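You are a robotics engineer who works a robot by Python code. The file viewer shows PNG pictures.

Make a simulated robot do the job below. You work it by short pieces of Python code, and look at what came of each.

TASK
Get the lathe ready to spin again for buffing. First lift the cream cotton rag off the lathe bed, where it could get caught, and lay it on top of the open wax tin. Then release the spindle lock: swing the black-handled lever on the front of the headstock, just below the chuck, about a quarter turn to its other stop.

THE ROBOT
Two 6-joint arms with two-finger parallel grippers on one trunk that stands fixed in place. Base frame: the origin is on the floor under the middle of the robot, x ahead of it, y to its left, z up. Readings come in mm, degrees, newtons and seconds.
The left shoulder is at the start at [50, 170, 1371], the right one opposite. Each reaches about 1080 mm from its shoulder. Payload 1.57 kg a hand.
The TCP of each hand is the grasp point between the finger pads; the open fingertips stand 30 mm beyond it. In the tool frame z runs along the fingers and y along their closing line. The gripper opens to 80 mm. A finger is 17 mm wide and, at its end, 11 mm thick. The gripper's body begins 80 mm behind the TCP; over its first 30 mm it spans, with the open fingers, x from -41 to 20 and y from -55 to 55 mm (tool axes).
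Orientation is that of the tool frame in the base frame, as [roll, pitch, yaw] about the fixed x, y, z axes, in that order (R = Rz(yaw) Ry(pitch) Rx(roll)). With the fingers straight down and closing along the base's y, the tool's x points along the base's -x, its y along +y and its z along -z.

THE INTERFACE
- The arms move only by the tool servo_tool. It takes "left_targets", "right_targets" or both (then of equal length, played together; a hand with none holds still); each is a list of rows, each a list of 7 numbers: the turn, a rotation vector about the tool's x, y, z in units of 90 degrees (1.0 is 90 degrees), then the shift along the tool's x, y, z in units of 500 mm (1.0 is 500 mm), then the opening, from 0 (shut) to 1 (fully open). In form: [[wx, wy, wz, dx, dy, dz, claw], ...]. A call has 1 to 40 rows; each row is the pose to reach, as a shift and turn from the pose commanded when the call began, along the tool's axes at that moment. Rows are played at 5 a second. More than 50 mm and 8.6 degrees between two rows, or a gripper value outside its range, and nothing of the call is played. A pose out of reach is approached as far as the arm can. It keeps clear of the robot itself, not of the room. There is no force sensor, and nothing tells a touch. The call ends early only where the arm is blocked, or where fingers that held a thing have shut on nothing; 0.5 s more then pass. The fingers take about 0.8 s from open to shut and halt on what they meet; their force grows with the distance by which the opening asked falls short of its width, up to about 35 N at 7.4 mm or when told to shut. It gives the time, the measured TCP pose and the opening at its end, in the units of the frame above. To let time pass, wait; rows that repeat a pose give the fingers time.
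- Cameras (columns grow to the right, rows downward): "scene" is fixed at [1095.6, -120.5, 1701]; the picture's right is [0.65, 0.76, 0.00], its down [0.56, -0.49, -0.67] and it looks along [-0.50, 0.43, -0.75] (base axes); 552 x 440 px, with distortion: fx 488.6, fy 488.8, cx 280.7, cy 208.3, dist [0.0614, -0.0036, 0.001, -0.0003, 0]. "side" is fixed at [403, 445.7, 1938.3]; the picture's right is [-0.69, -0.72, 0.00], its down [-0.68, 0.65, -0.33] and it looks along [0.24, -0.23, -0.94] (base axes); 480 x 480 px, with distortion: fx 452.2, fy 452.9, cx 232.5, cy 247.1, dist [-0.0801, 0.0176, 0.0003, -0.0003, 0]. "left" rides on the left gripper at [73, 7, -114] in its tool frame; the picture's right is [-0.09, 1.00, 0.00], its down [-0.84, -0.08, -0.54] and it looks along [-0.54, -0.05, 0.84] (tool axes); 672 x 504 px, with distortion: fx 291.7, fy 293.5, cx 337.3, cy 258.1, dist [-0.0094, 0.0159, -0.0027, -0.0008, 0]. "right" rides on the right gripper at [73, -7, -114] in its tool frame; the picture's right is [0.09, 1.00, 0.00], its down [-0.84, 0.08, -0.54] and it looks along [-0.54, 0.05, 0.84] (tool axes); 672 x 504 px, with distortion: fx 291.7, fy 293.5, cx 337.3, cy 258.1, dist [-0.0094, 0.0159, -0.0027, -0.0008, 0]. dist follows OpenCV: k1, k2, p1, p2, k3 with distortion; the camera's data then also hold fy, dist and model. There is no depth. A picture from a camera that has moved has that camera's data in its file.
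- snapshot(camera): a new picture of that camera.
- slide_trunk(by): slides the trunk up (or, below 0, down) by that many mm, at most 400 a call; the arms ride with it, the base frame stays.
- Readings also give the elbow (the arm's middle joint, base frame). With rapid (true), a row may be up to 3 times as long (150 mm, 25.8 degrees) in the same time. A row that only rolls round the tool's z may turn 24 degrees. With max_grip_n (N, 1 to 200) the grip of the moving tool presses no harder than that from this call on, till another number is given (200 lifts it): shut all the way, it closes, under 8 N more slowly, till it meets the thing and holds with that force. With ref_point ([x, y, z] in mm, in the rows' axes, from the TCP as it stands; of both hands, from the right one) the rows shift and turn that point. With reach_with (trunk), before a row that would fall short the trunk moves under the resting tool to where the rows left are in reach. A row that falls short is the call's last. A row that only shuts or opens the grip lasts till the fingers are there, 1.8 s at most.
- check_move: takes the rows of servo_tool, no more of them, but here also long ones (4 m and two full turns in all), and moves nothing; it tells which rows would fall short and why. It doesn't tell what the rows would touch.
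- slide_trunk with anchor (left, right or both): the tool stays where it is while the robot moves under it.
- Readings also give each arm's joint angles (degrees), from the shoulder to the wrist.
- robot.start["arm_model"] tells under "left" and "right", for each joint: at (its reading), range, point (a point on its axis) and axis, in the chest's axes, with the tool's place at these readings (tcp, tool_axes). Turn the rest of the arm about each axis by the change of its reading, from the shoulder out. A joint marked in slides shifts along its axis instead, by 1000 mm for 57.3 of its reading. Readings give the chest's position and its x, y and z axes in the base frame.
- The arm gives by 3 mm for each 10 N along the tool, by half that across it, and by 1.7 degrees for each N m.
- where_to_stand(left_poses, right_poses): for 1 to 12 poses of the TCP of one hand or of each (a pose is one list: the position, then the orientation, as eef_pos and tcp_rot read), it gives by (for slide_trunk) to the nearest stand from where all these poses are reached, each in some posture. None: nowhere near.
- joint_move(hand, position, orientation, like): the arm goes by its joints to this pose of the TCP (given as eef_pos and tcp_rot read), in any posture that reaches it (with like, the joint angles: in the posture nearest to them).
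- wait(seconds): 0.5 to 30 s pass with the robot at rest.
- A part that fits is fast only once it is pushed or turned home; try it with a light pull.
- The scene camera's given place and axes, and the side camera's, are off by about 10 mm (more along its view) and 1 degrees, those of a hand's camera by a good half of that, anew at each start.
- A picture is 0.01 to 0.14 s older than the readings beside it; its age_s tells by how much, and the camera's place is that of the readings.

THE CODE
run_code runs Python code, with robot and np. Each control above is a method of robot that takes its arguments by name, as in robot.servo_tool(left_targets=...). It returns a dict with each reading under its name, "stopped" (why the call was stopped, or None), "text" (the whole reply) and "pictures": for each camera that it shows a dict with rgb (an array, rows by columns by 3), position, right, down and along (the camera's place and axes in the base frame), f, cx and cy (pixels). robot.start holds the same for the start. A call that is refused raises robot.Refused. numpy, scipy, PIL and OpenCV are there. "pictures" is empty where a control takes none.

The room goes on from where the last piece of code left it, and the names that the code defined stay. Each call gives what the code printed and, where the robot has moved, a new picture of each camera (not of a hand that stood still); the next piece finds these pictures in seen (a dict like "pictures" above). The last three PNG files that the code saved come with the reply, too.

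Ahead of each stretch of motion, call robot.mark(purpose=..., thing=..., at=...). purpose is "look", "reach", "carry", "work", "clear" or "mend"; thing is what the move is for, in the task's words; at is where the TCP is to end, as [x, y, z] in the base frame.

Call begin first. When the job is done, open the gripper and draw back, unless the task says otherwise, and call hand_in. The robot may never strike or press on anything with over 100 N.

Request:
begin()

```text
The code runs in /workdir/runs/start0.
time_s: 0.0
left_eef_pos: [368.7, 553.4, 1149.9]
left_tcp_rot: [-180.0, 0.0, 180.0]
left_opening: 79.9
left_joint angles: [50.2, 0.0, 2.8, 2.8, 0.0, -90.0, -50.2]
left_elbow: [306.0, 474.3, 1371.2]
right_eef_pos: [624.7, 28.4, 1149.3]
right_tcp_rot: [-179.8, -0.1, 180.0]
right_opening: 80.1
right_joint angles: [-19.0, 0.0, 5.9, 5.9, 0.0, -90.0, 19.0]
right_elbow: [528.7, -7.2, 1371.2]
trunk travel left (down, up): [-876.0, 94.0]
chest position: [1.5, 0.9, 1369.9]
chest axes: [[1.0, 0.0, -0.0009], [0.0, 1.0, -0.0009], [0.0009, 0.0009, 1.0]]
at 0 s; pictures: scene, right, left, side
```

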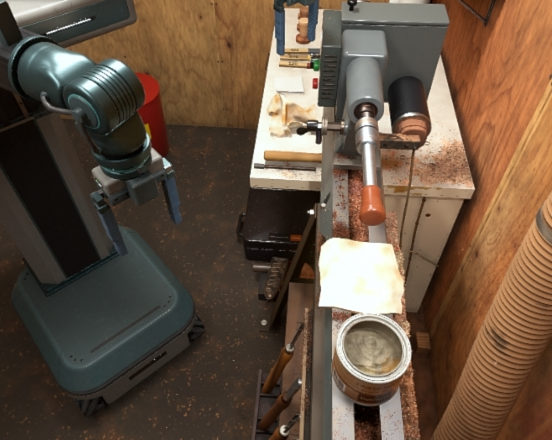

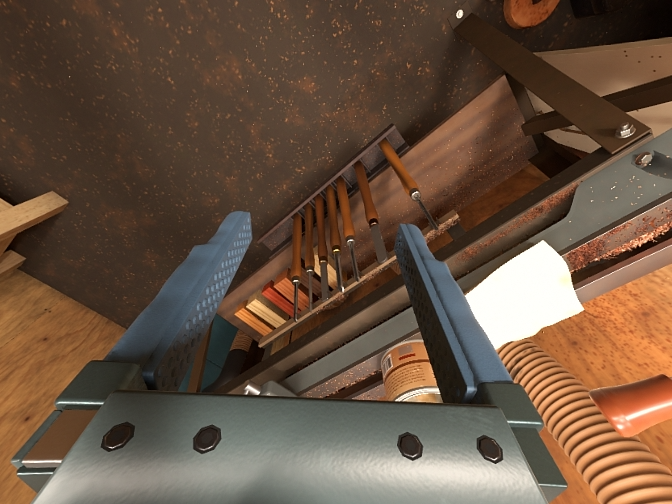

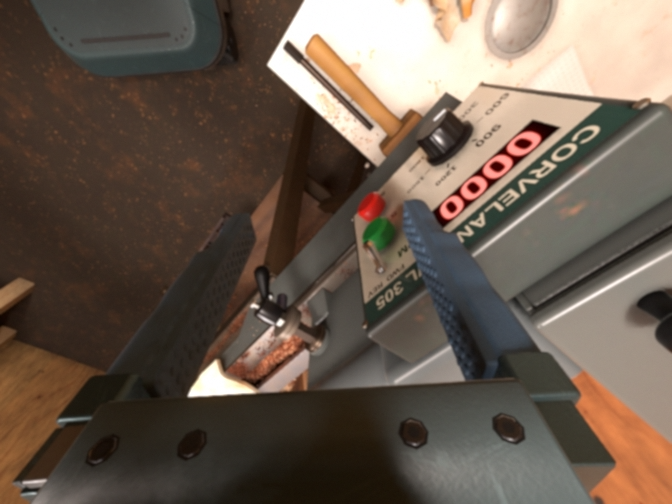

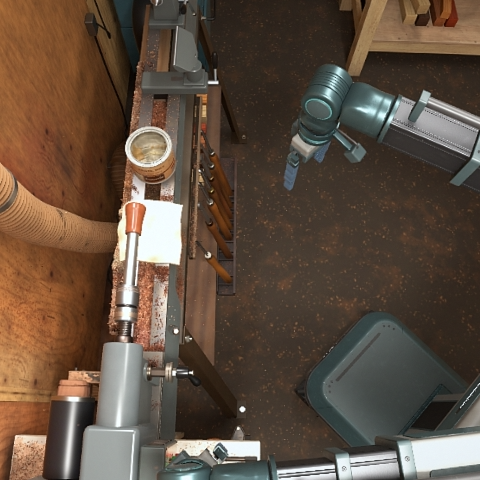

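```python
import cv2, json
from PIL import Image
S=robot.start
print(S.keys())
for k,p in S['pictures'].items():
    print(k,{a:b for a,b in p.items() if a!='rgb'})
    Image.fromarray(p['rgb']).save(f'start_{k}.png')
print(S['arm_model'])
def crop(p,box,sc,name):
    im=Image.fromarray(p['rgb'] if isinstance(p,dict) else p).crop(box)
    im=im.resize((int(im.width*sc),int(im.height*sc)),Image.BICUBIC); im.save(name)
P0=S['pictures']
crop(P0['scene'],(260,60,460,260),5,'a.png')
crop(P0['side'],(90,280,250,440),6,'b.png')
crop(P0['left'],(200,220,400,400),5,'c.png')
```

```text
dict_keys(['stopped', 'text', 'time_s', 'left_eef_pos', 'left_tcp_rot', 'left_opening', 'left_joint angles', 'left_elbow', 'right_eef_pos', 'right_tcp_rot', 'right_opening', 'right_joint angles', 'right_elbow', 'trunk travel left (down, up)', 'chest position', 'chest axes', 'pictures', 'arm_model'])
scene {'position': array([1095.6, -120.5, 1701. ]), 'right': array([0.6537, 0.7567, 0.    ]), 'down': array([ 0.565 , -0.4881, -0.6652]), 'along': array([-0.5034,  0.4349, -0.7467]), 'f': 488.6, 'cx': 280.7, 'cy': 208.3, 'fy': 488.8, 'dist': array([ 0.0614, -0.0036,  0.001 , -0.0003,  0.    ]), 'model': 'radial', 'age_s': 0.027}
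right {'position': array([ 552.5,   22.4, 1263.9]), 'right': array([-0.0909,  0.9958, -0.001 ]), 'down': array([0.8375, 0.077 , 0.5409]), 'along': array([ 0.5388,  0.0484, -0.841 ]), 'f': 291.7, 'cx': 337.3, 'cy': 258.1, 'fy': 293.5, 'dist': array([-0.0094,  0.0159, -0.0027, -0.0008,  0.    ]), 'model': 'radial', 'age_s': 0.029}
left {'position': array([ 294.3,  560.7, 1264.5]), 'right': array([ 9.160e-02,  9.958e-01, -6.000e-04]), 'down': array([ 0.837 , -0.0767,  0.5417]), 'along': array([ 0.5394, -0.0502, -0.8406]), 'f': 291.7, 'cx': 337.3, 'cy': 258.1, 'fy': 293.5, 'dist': array([-0.0094,  0.0159, -0.0027, -0.0008,  0.    ]), 'model': 'radial', 'age_s': 0.056}
side {'position': array([ 403. ,  445.7, 1938.3]), 'right': array([-0.6923, -0.7216,  0.    ]), 'down': array([-0.6807,  0.653 , -0.3319]), 'along': array([ 0.2395, -0.2298, -0.9433]), 'f': 452.2, 'cx': 232.5, 'cy': 247.1, 'fy': 452.9, 'dist': array([-0.0801,  0.0176,  0.0003, -0.0003,  0.    ]), 'model': 'radial', 'age_s': 0.043}
{'left': {'at': [50.24, 0.01, 2.77, 2.77, 0.0, -89.99, -50.25], 'range': [[-107.0, 107.0], [0.0, 0.0], [0.0, 14.0], [0.0, 14.0], [-164.0, 164.0], [-115.0, 115.0], [-172.0, 172.0]], 'point': [[48.8, 168.9, -109.1], [48.7, 168.8, 0.9], [258.7, 421.2, 1.3], [302.4, 473.7, 1.4], [302.4, 473.7, 1.4], [366.3, 550.6, 1.5], [366.4, 550.6, -63.5]], 'axis': [[-0.0009, -0.0009, 1.0], [0.0, 0.0, 0.0], [0.6396, 0.7687, 0.0013], [0.6396, 0.7687, 0.0013], [-0.6396, -0.7687, -0.0013], [0.7687, -0.6396, 0.0002], [-0.0011, -0.001, 1.0]], 'slides': [False, False, True, True, False, False, False], 'tcp': [366.6, 550.8, -218.5], 'tool_axes': [[-1.0, 0.0001, -0.0011], [0.0002, 1.0, 0.001], [0.0011, 0.001, -1.0]]}, 'right': {'at': [-18.97, 0.01, 5.9, 5.9, 0.0, -90.0, 18.97], 'range': [[-107.0, 107.0], [0.0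, 0.0], [0.0, 14.0], [0.0, 14.0], [-164.0, 164.0], [-115.0, 115.0], [-172.0, 172.0]], 'point': [[48.8, -171.1, -109.4], [48.7, -171.2, 0.6], [410.8, -46.7, 1.1], [527.1, -6.7, 1.2], [527.1, -6.7, 1.2], [621.7, 25.8, 1.3], [621.7, 25.8, -63.7]], 'axis': [[0.0009, 0.0009, -1.0], [0.0, 0.0, 0.0], [0.9457, 0.3251, 0.0012], [0.9457, 0.3251, 0.0012], [0.9457, 0.3251, 0.0012], [0.3251, -0.9457, -0.0005], [0.0009, 0.0008, -1.0]], 'slides': [False, False, True, True, False, False, False], 'tcp': [621.9, 26.0, -218.7], 'tool_axes': [[-1.0, 0.0, -0.0009], [0.0, 1.0, 0.0008], [0.0009, 0.0008, -1.0]]}}
at 0 s; pictures: a.png, b.png, c.png
```

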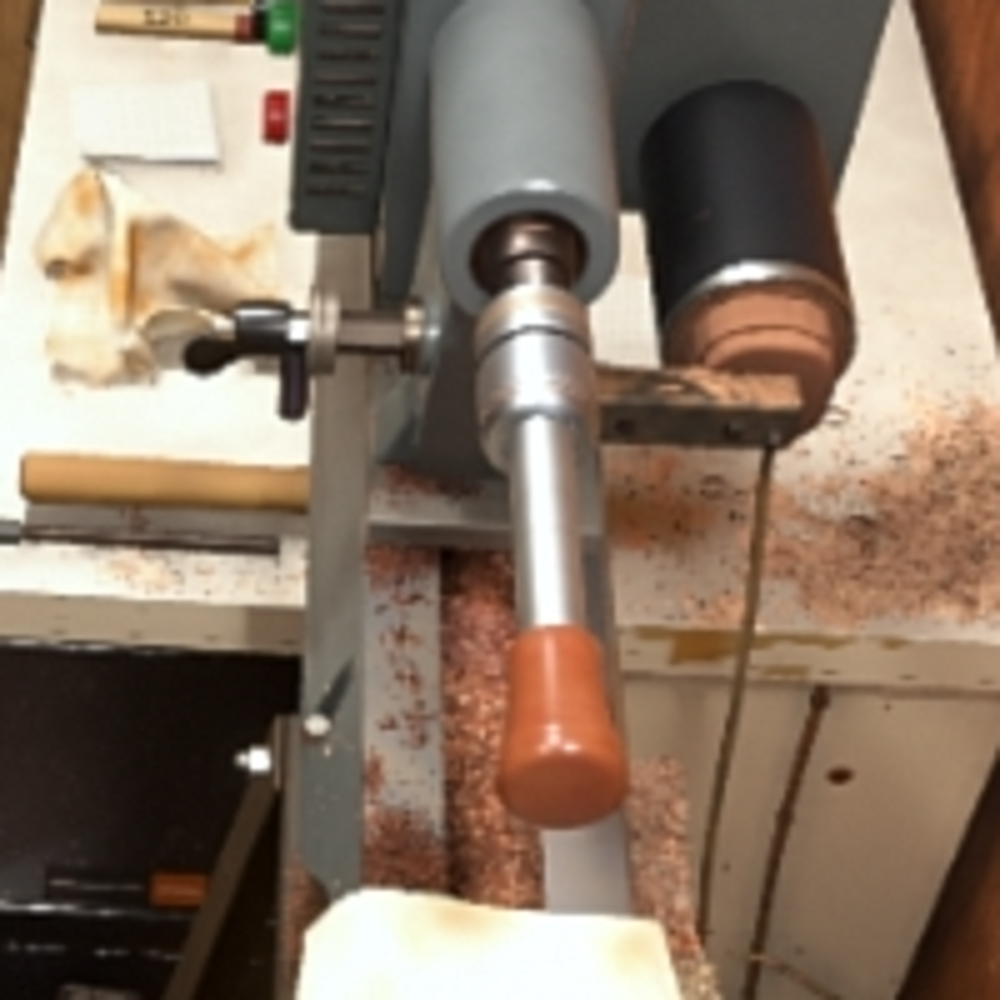

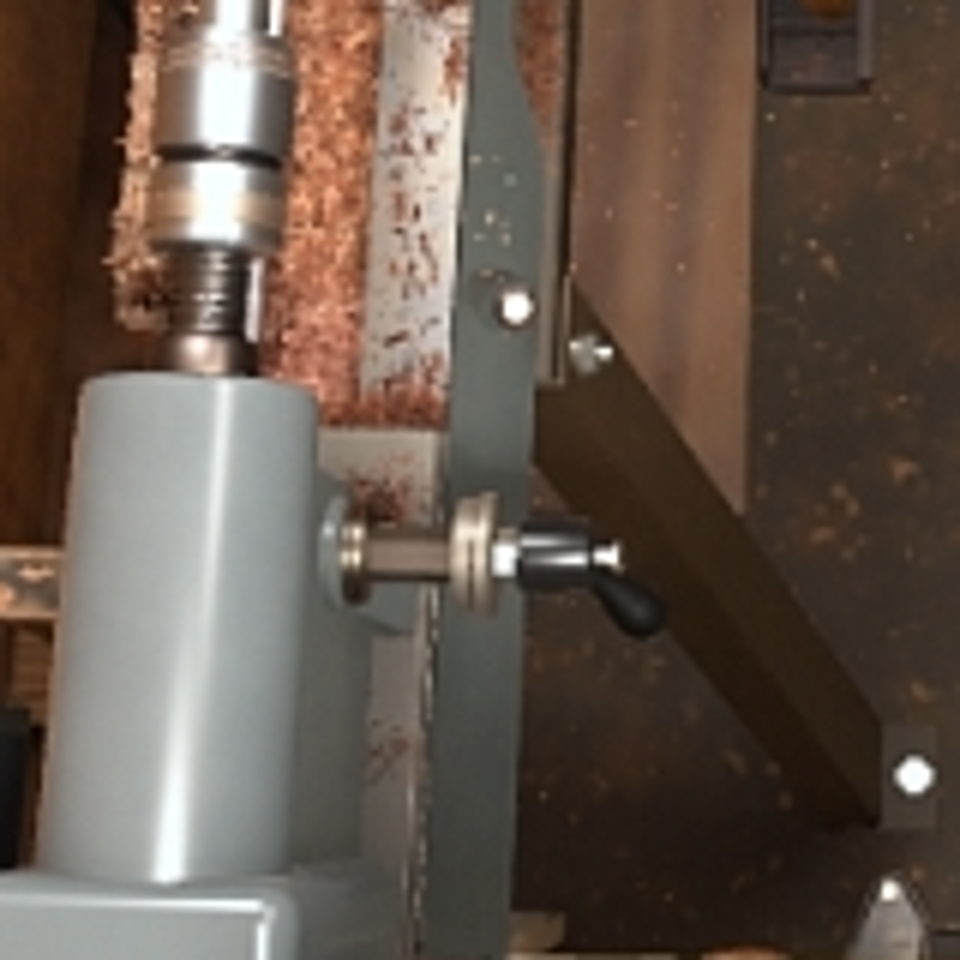

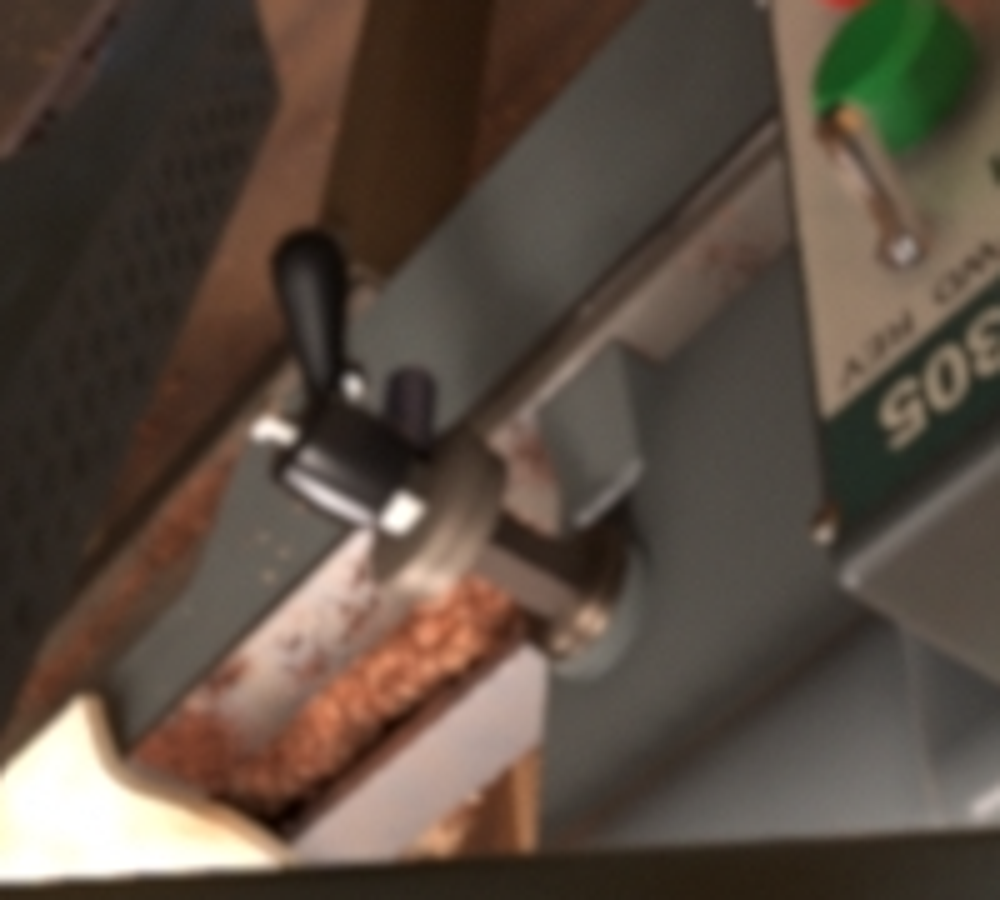

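```python
def K(p): return np.array([[p['f'],0,p['cx']],[0,p['fy'],p['cy']],[0,0,1.]])
def Rc(p): return np.array([p['right'],p['down'],p['along']])
def ray(p,uv):
    n=cv2.undistortPoints(np.array([[uv]],float),K(p),np.array(p['dist']))[0,0]
    d=Rc(p).T@np.array([n[0],n[1],1]); return np.array(p['position'],float),d/np.linalg.norm(d)
def proj(p,X):
    X=np.atleast_2d(np.array(X,float)); c=(X-p['position'])@Rc(p).T
    return cv2.projectPoints(c,np.zeros(3),np.zeros(3),K(p),np.array(p['dist']))[0][:,0]
def tri(*obs):
    A=np.zeros((3,3));b=np.zeros(3);rs=[]
    for p,uv in obs:
        o,d=ray(p,uv);M=np.eye(3)-np.outer(d,d);A+=M;b+=M@o;rs.append((o,M))
    X=np.linalg.solve(A,b)
    return X.round(1),[round(float(np.linalg.norm(M@(X-o))),1) for o,M in rs]
def onz(p,uv,z):
    o,d=ray(p,uv); return (o+d*(z-o[2])/d[2]).round(1)
crop(P0['scene'],(290,220,440,420),5,'a.png')
crop(P0['side'],(90,110,220,280),6,'b.png')
crop(P0['right'],(360,220,672,450),3,'c.png')
```

```text
at 0 s; pictures: a.png, b.png, c.png
```

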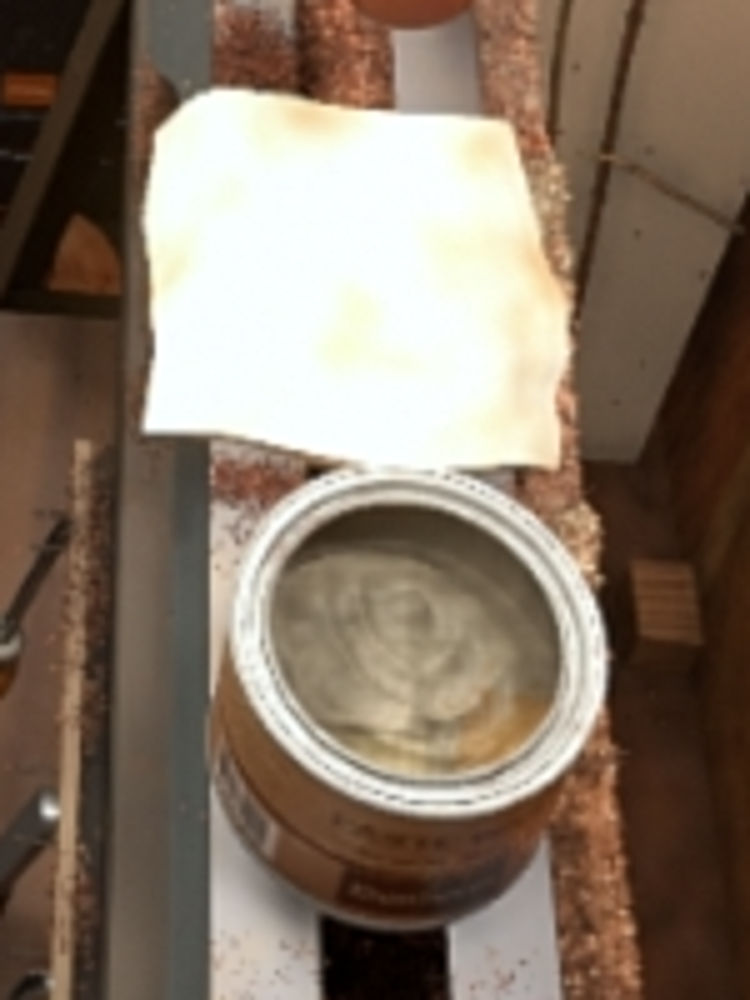

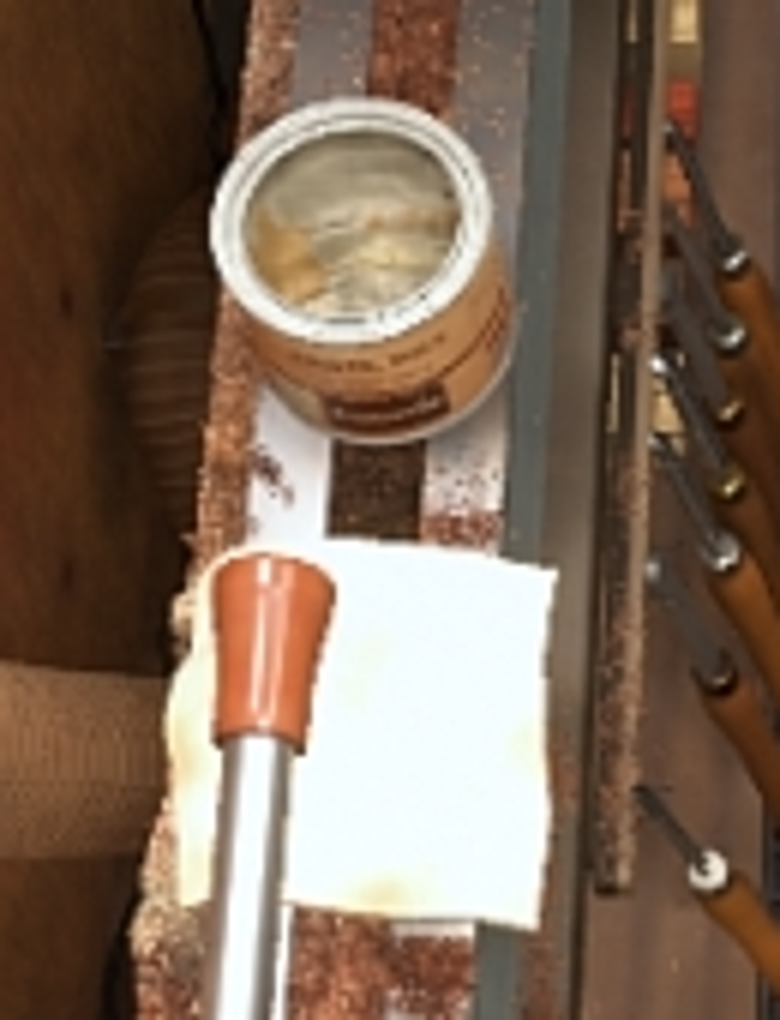

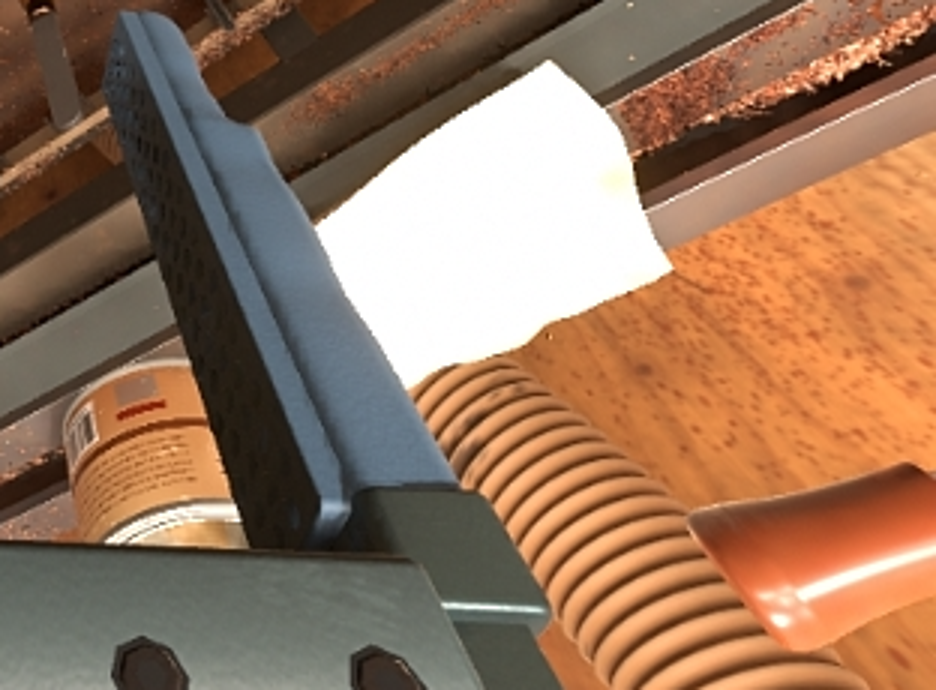

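```python
sc,sd,lf,rt=P0['scene'],P0['side'],P0['left'],P0['right']
def U(box,s): return lambda x,y:(box[0]+x/s-.5,box[1]+y/s-.5)
a=U((290,220),5);b=U((90,110),6);c=U((360,220),3)
print('rag FH',tri((sc,a(155,130)),(sd,b(538,930)),(rt,c(549,60))))
print('rag BH',tri((sc,a(512,122)),(sd,b(182,905)),(rt,c(673,268))))
print('rag FT',tri((sc,a(143,432)),(sd,b(557,570))))
print('tin top',tri((sc,a(418,640)),(sd,b(351,220))))
a2=U((260,60),5);b2=U((90,280),6);c2=U((200,220),5)
print('stopper end',tri((sc,a2(563,785)),(sd,b(275,565))))
print('lever ball',tri((sc,a2(203,357)),(sd,b2(640,612)),(lf,c2(310,265))))
print('lever ball',tri((sc,a2(203,357)),(sd,b2(640,612))))
print('lever screw',tri((sc,a2(222,323)),(sd,b2(612,555)),(lf,c2(265,430))))
print('lever hub',tri((sc,a2(262,325)),(sd,b2(553,555)),(lf,c2(340,465))))
print('lever disc',tri((sc,a2(325,330)),(sd,b2(473,553)),(lf,c2(440,510))))
print('lever root',tri((sc,a2(415,335)),(sd,b2(352,553)),(lf,c2(575,590))))
print('pin end',tri((sc,a2(292,412)),(lf,c2(410,380))))
print('bolt',tri((sc,a2(317,724)),(sd,b2(516,307)),(rt,(643,158))))
print('bolt2',tri((sc,a2(252,760)),(sd,b2(592,352)),(rt,(626,130))))
```

```text
rag FH (array([711.2, 315.9, 933.1]), [7.9, 4.7, 9.6])
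rag BH (array([806.8, 411.4, 952.6]), [7.3, 4.1, 8.5])
rag FT (array([809.6, 216.3, 958.4]), [3.4, 3.4])
tin top (array([ 941.2,  193.9, 1038.4]), [3.8, 3.8])
stopper end (array([ 810.5,  320.1, 1116.7]), [3.0, 3.0])
lever ball (array([ 480.2,  464.7, 1003.7]), [3.2, 5.8, 8.1])
lever ball (array([ 484.3,  465.9, 1008.3]), [1.3, 1.3])
lever screw (array([ 497.6,  458.3, 1036.7]), [3.3, 5.0, 7.7])
lever hub (array([ 510.1,  471.4, 1035.8]), [2.9, 6.1, 8.0])
lever disc (array([ 528.6,  490. , 1033.5]), [4.0, 6.2, 9.0])
lever root (array([ 556.2,  517.3, 1033.3]), [3.7, 6.5, 9.3])
pin end (array([520.6, 476.7, 992.4]), [6.1, 6.1])
bolt (array([610.5, 424.1, 888.4]), [9.6, 4.1, 10.5])
bolt2 (array([583.9, 413. , 852.4]), [7.9, 4.2, 8.7])
at 0 s; pictures: none, as the robot has not moved
```

```python
crop(sc,(0,0,552,440),3,'a.png')
crop(sd,(0,0,480,480),3,'b.png')
crop(rt,(0,0,672,504),2.4,'c.png')
```

```text
at 0 s; pictures: a.png, b.png, c.png
```

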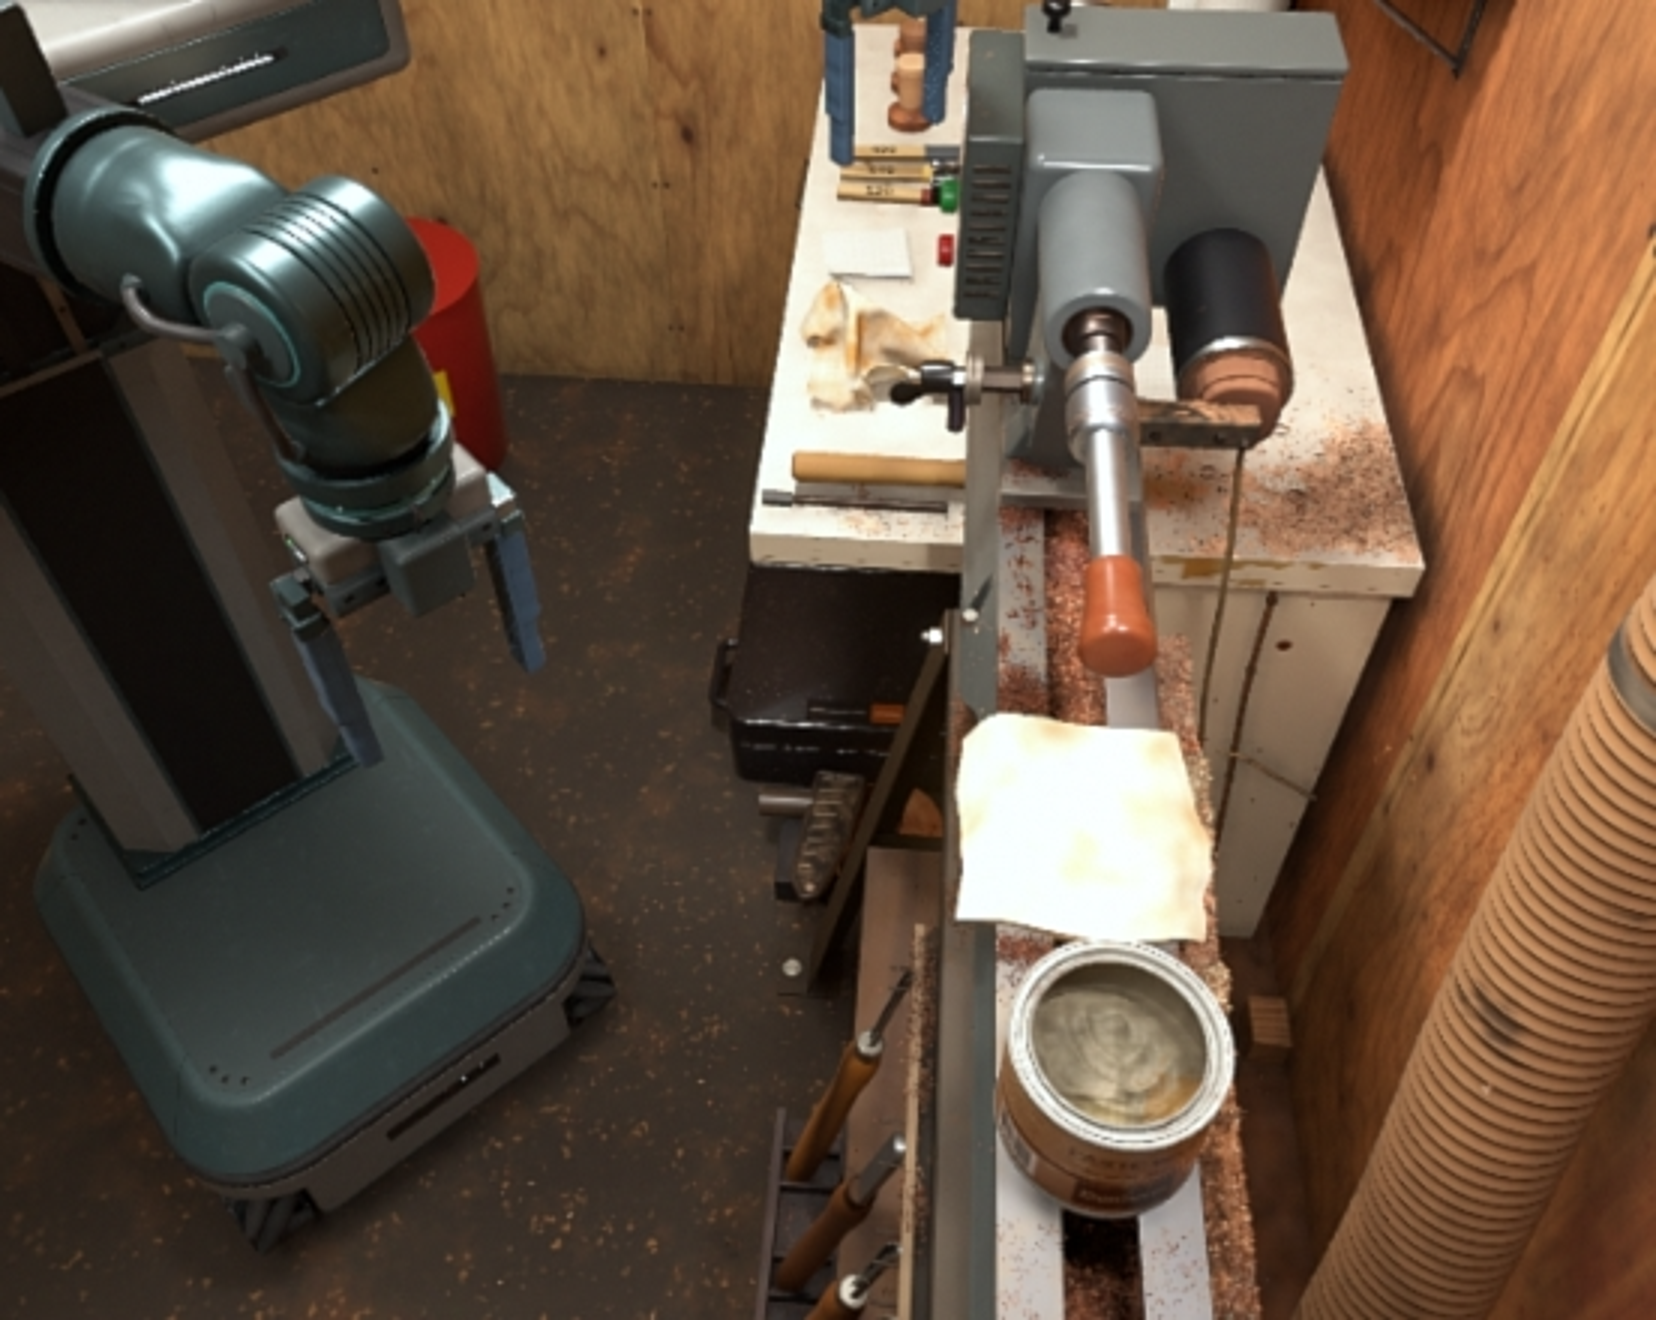

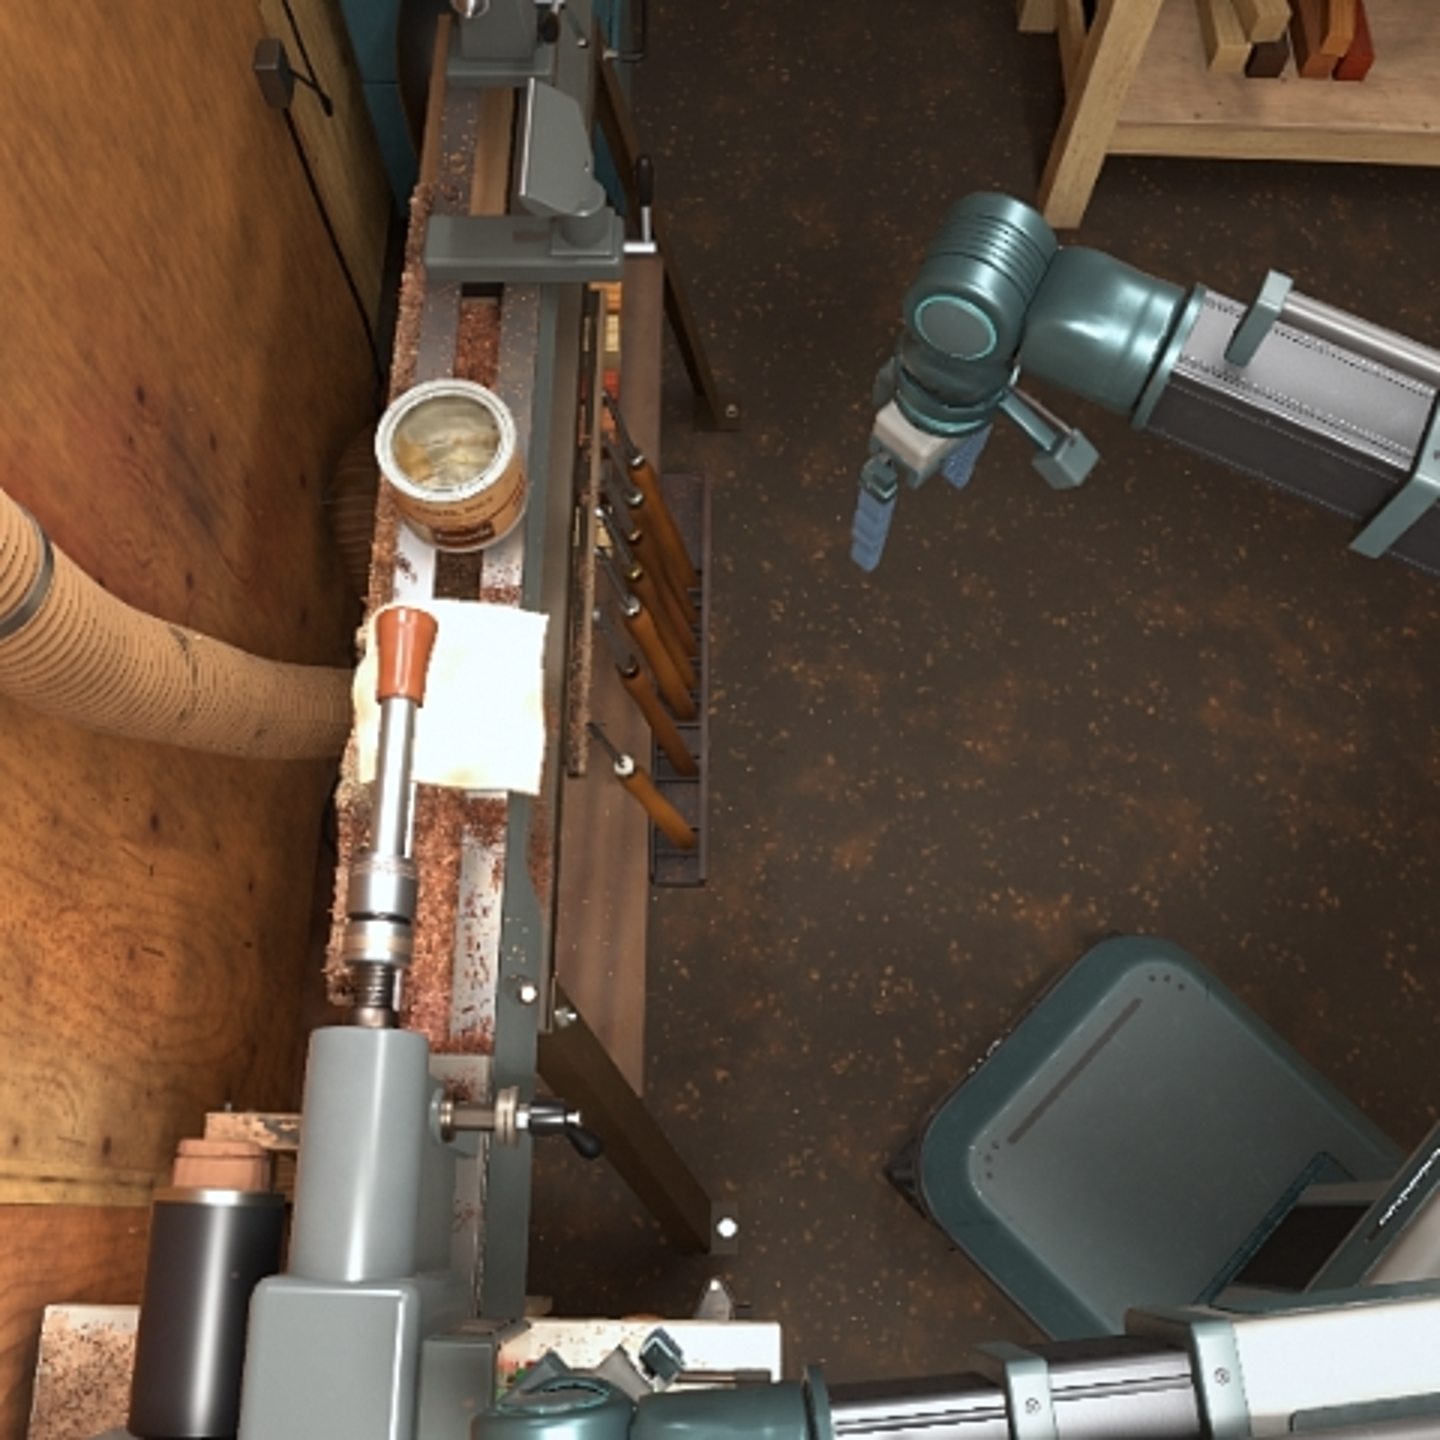

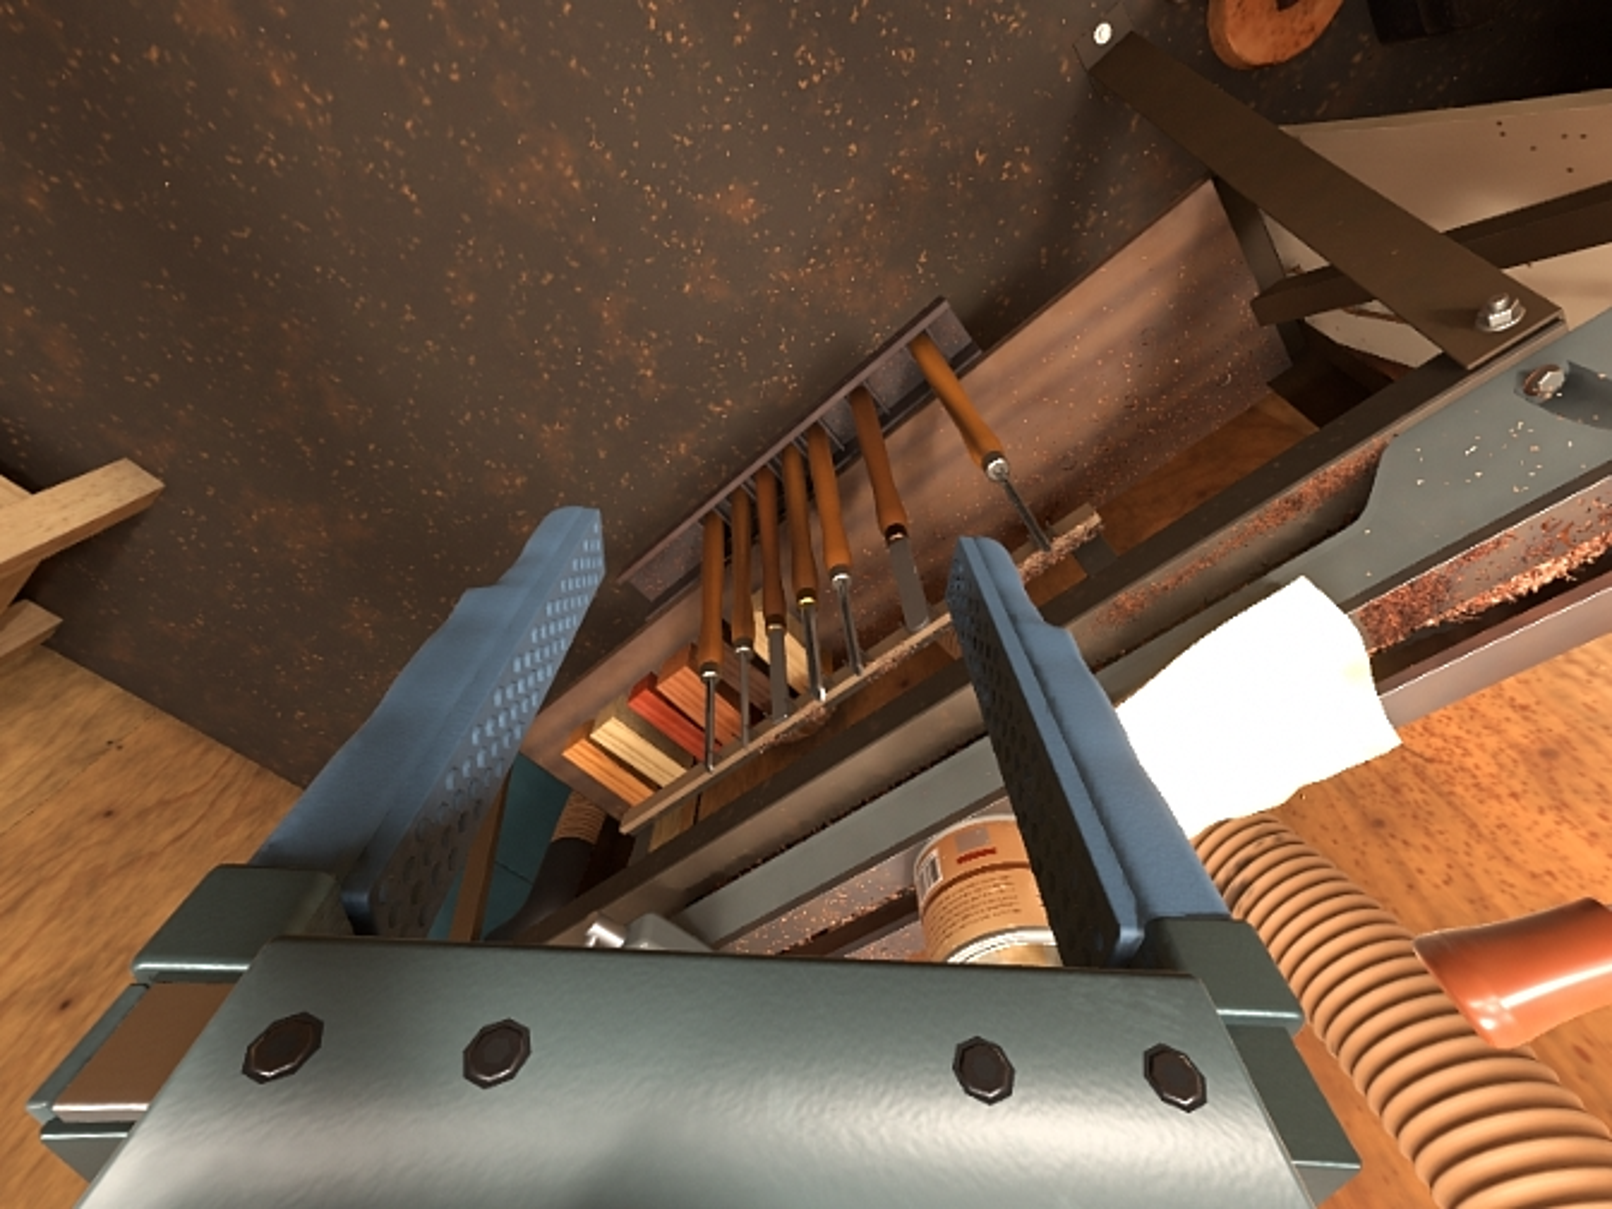

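```python
from scipy.spatial.transform import Rotation as Rot
def Rm(rpy): return Rot.from_euler('xyz',rpy,degrees=True).as_matrix()
crop(lf,(0,0,672,504),2.4,'c.png')
for h,cam in (('right',rt),('left',lf)):
    T=np.array(S[h+'_eef_pos']);R=Rm(S[h+'_tcp_rot'])
    for sy in(-1,1):
        pts=[T+R@np.array([x,sy*y,30]) for x,y in((8.5,40),(8.5,51),(-8.5,40),(-8.5,51))]
        print(h,sy,(proj(cam,pts)*2.4+1.2).round(0).tolist(),(proj(sc,pts)*3+1.5).round(0).tolist(),(proj(sd,pts)*3+1.5).round(0).tolist())
crop(sc,(80,140,200,270),8,'a.png')
crop(sd,(270,110,380,210),8,'b.png')
```

```text
right -1 [[631.0, 495.0], [580.0, 491.0], [634.0, 563.0], [586.0, 560.0]] [[372.0, 755.0], [351.0, 767.0], [389.0, 776.0], [368.0, 789.0]] [[964.0, 493.0], [975.0, 483.0], [946.0, 477.0], [956.0, 467.0]]
right 1 [[988.0, 525.0], [1035.0, 529.0], [972.0, 590.0], [1017.0, 594.0]] [[513.0, 673.0], [531.0, 662.0], [531.0, 692.0], [549.0, 682.0]] [[884.0, 565.0], [873.0, 575.0], [866.0, 548.0], [855.0, 559.0]]
left -1 [[631.0, 534.0], [583.0, 538.0], [647.0, 598.0], [602.0, 602.0]] [[842.0, 165.0], [831.0, 170.0], [857.0, 174.0], [846.0, 180.0]] [[665.0, 1361.0], [679.0, 1346.0], [644.0, 1338.0], [658.0, 1323.0]]
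left 1 [[985.0, 504.0], [1035.0, 500.0], [982.0, 572.0], [1029.0, 568.0]] [[922.0, 127.0], [933.0, 122.0], [938.0, 136.0], [948.0, 131.0]] [[559.0, 1468.0], [544.0, 1483.0], [538.0, 1443.0], [523.0, 1458.0]]
at 0 s; pictures: c.png, a.png, b.png
```

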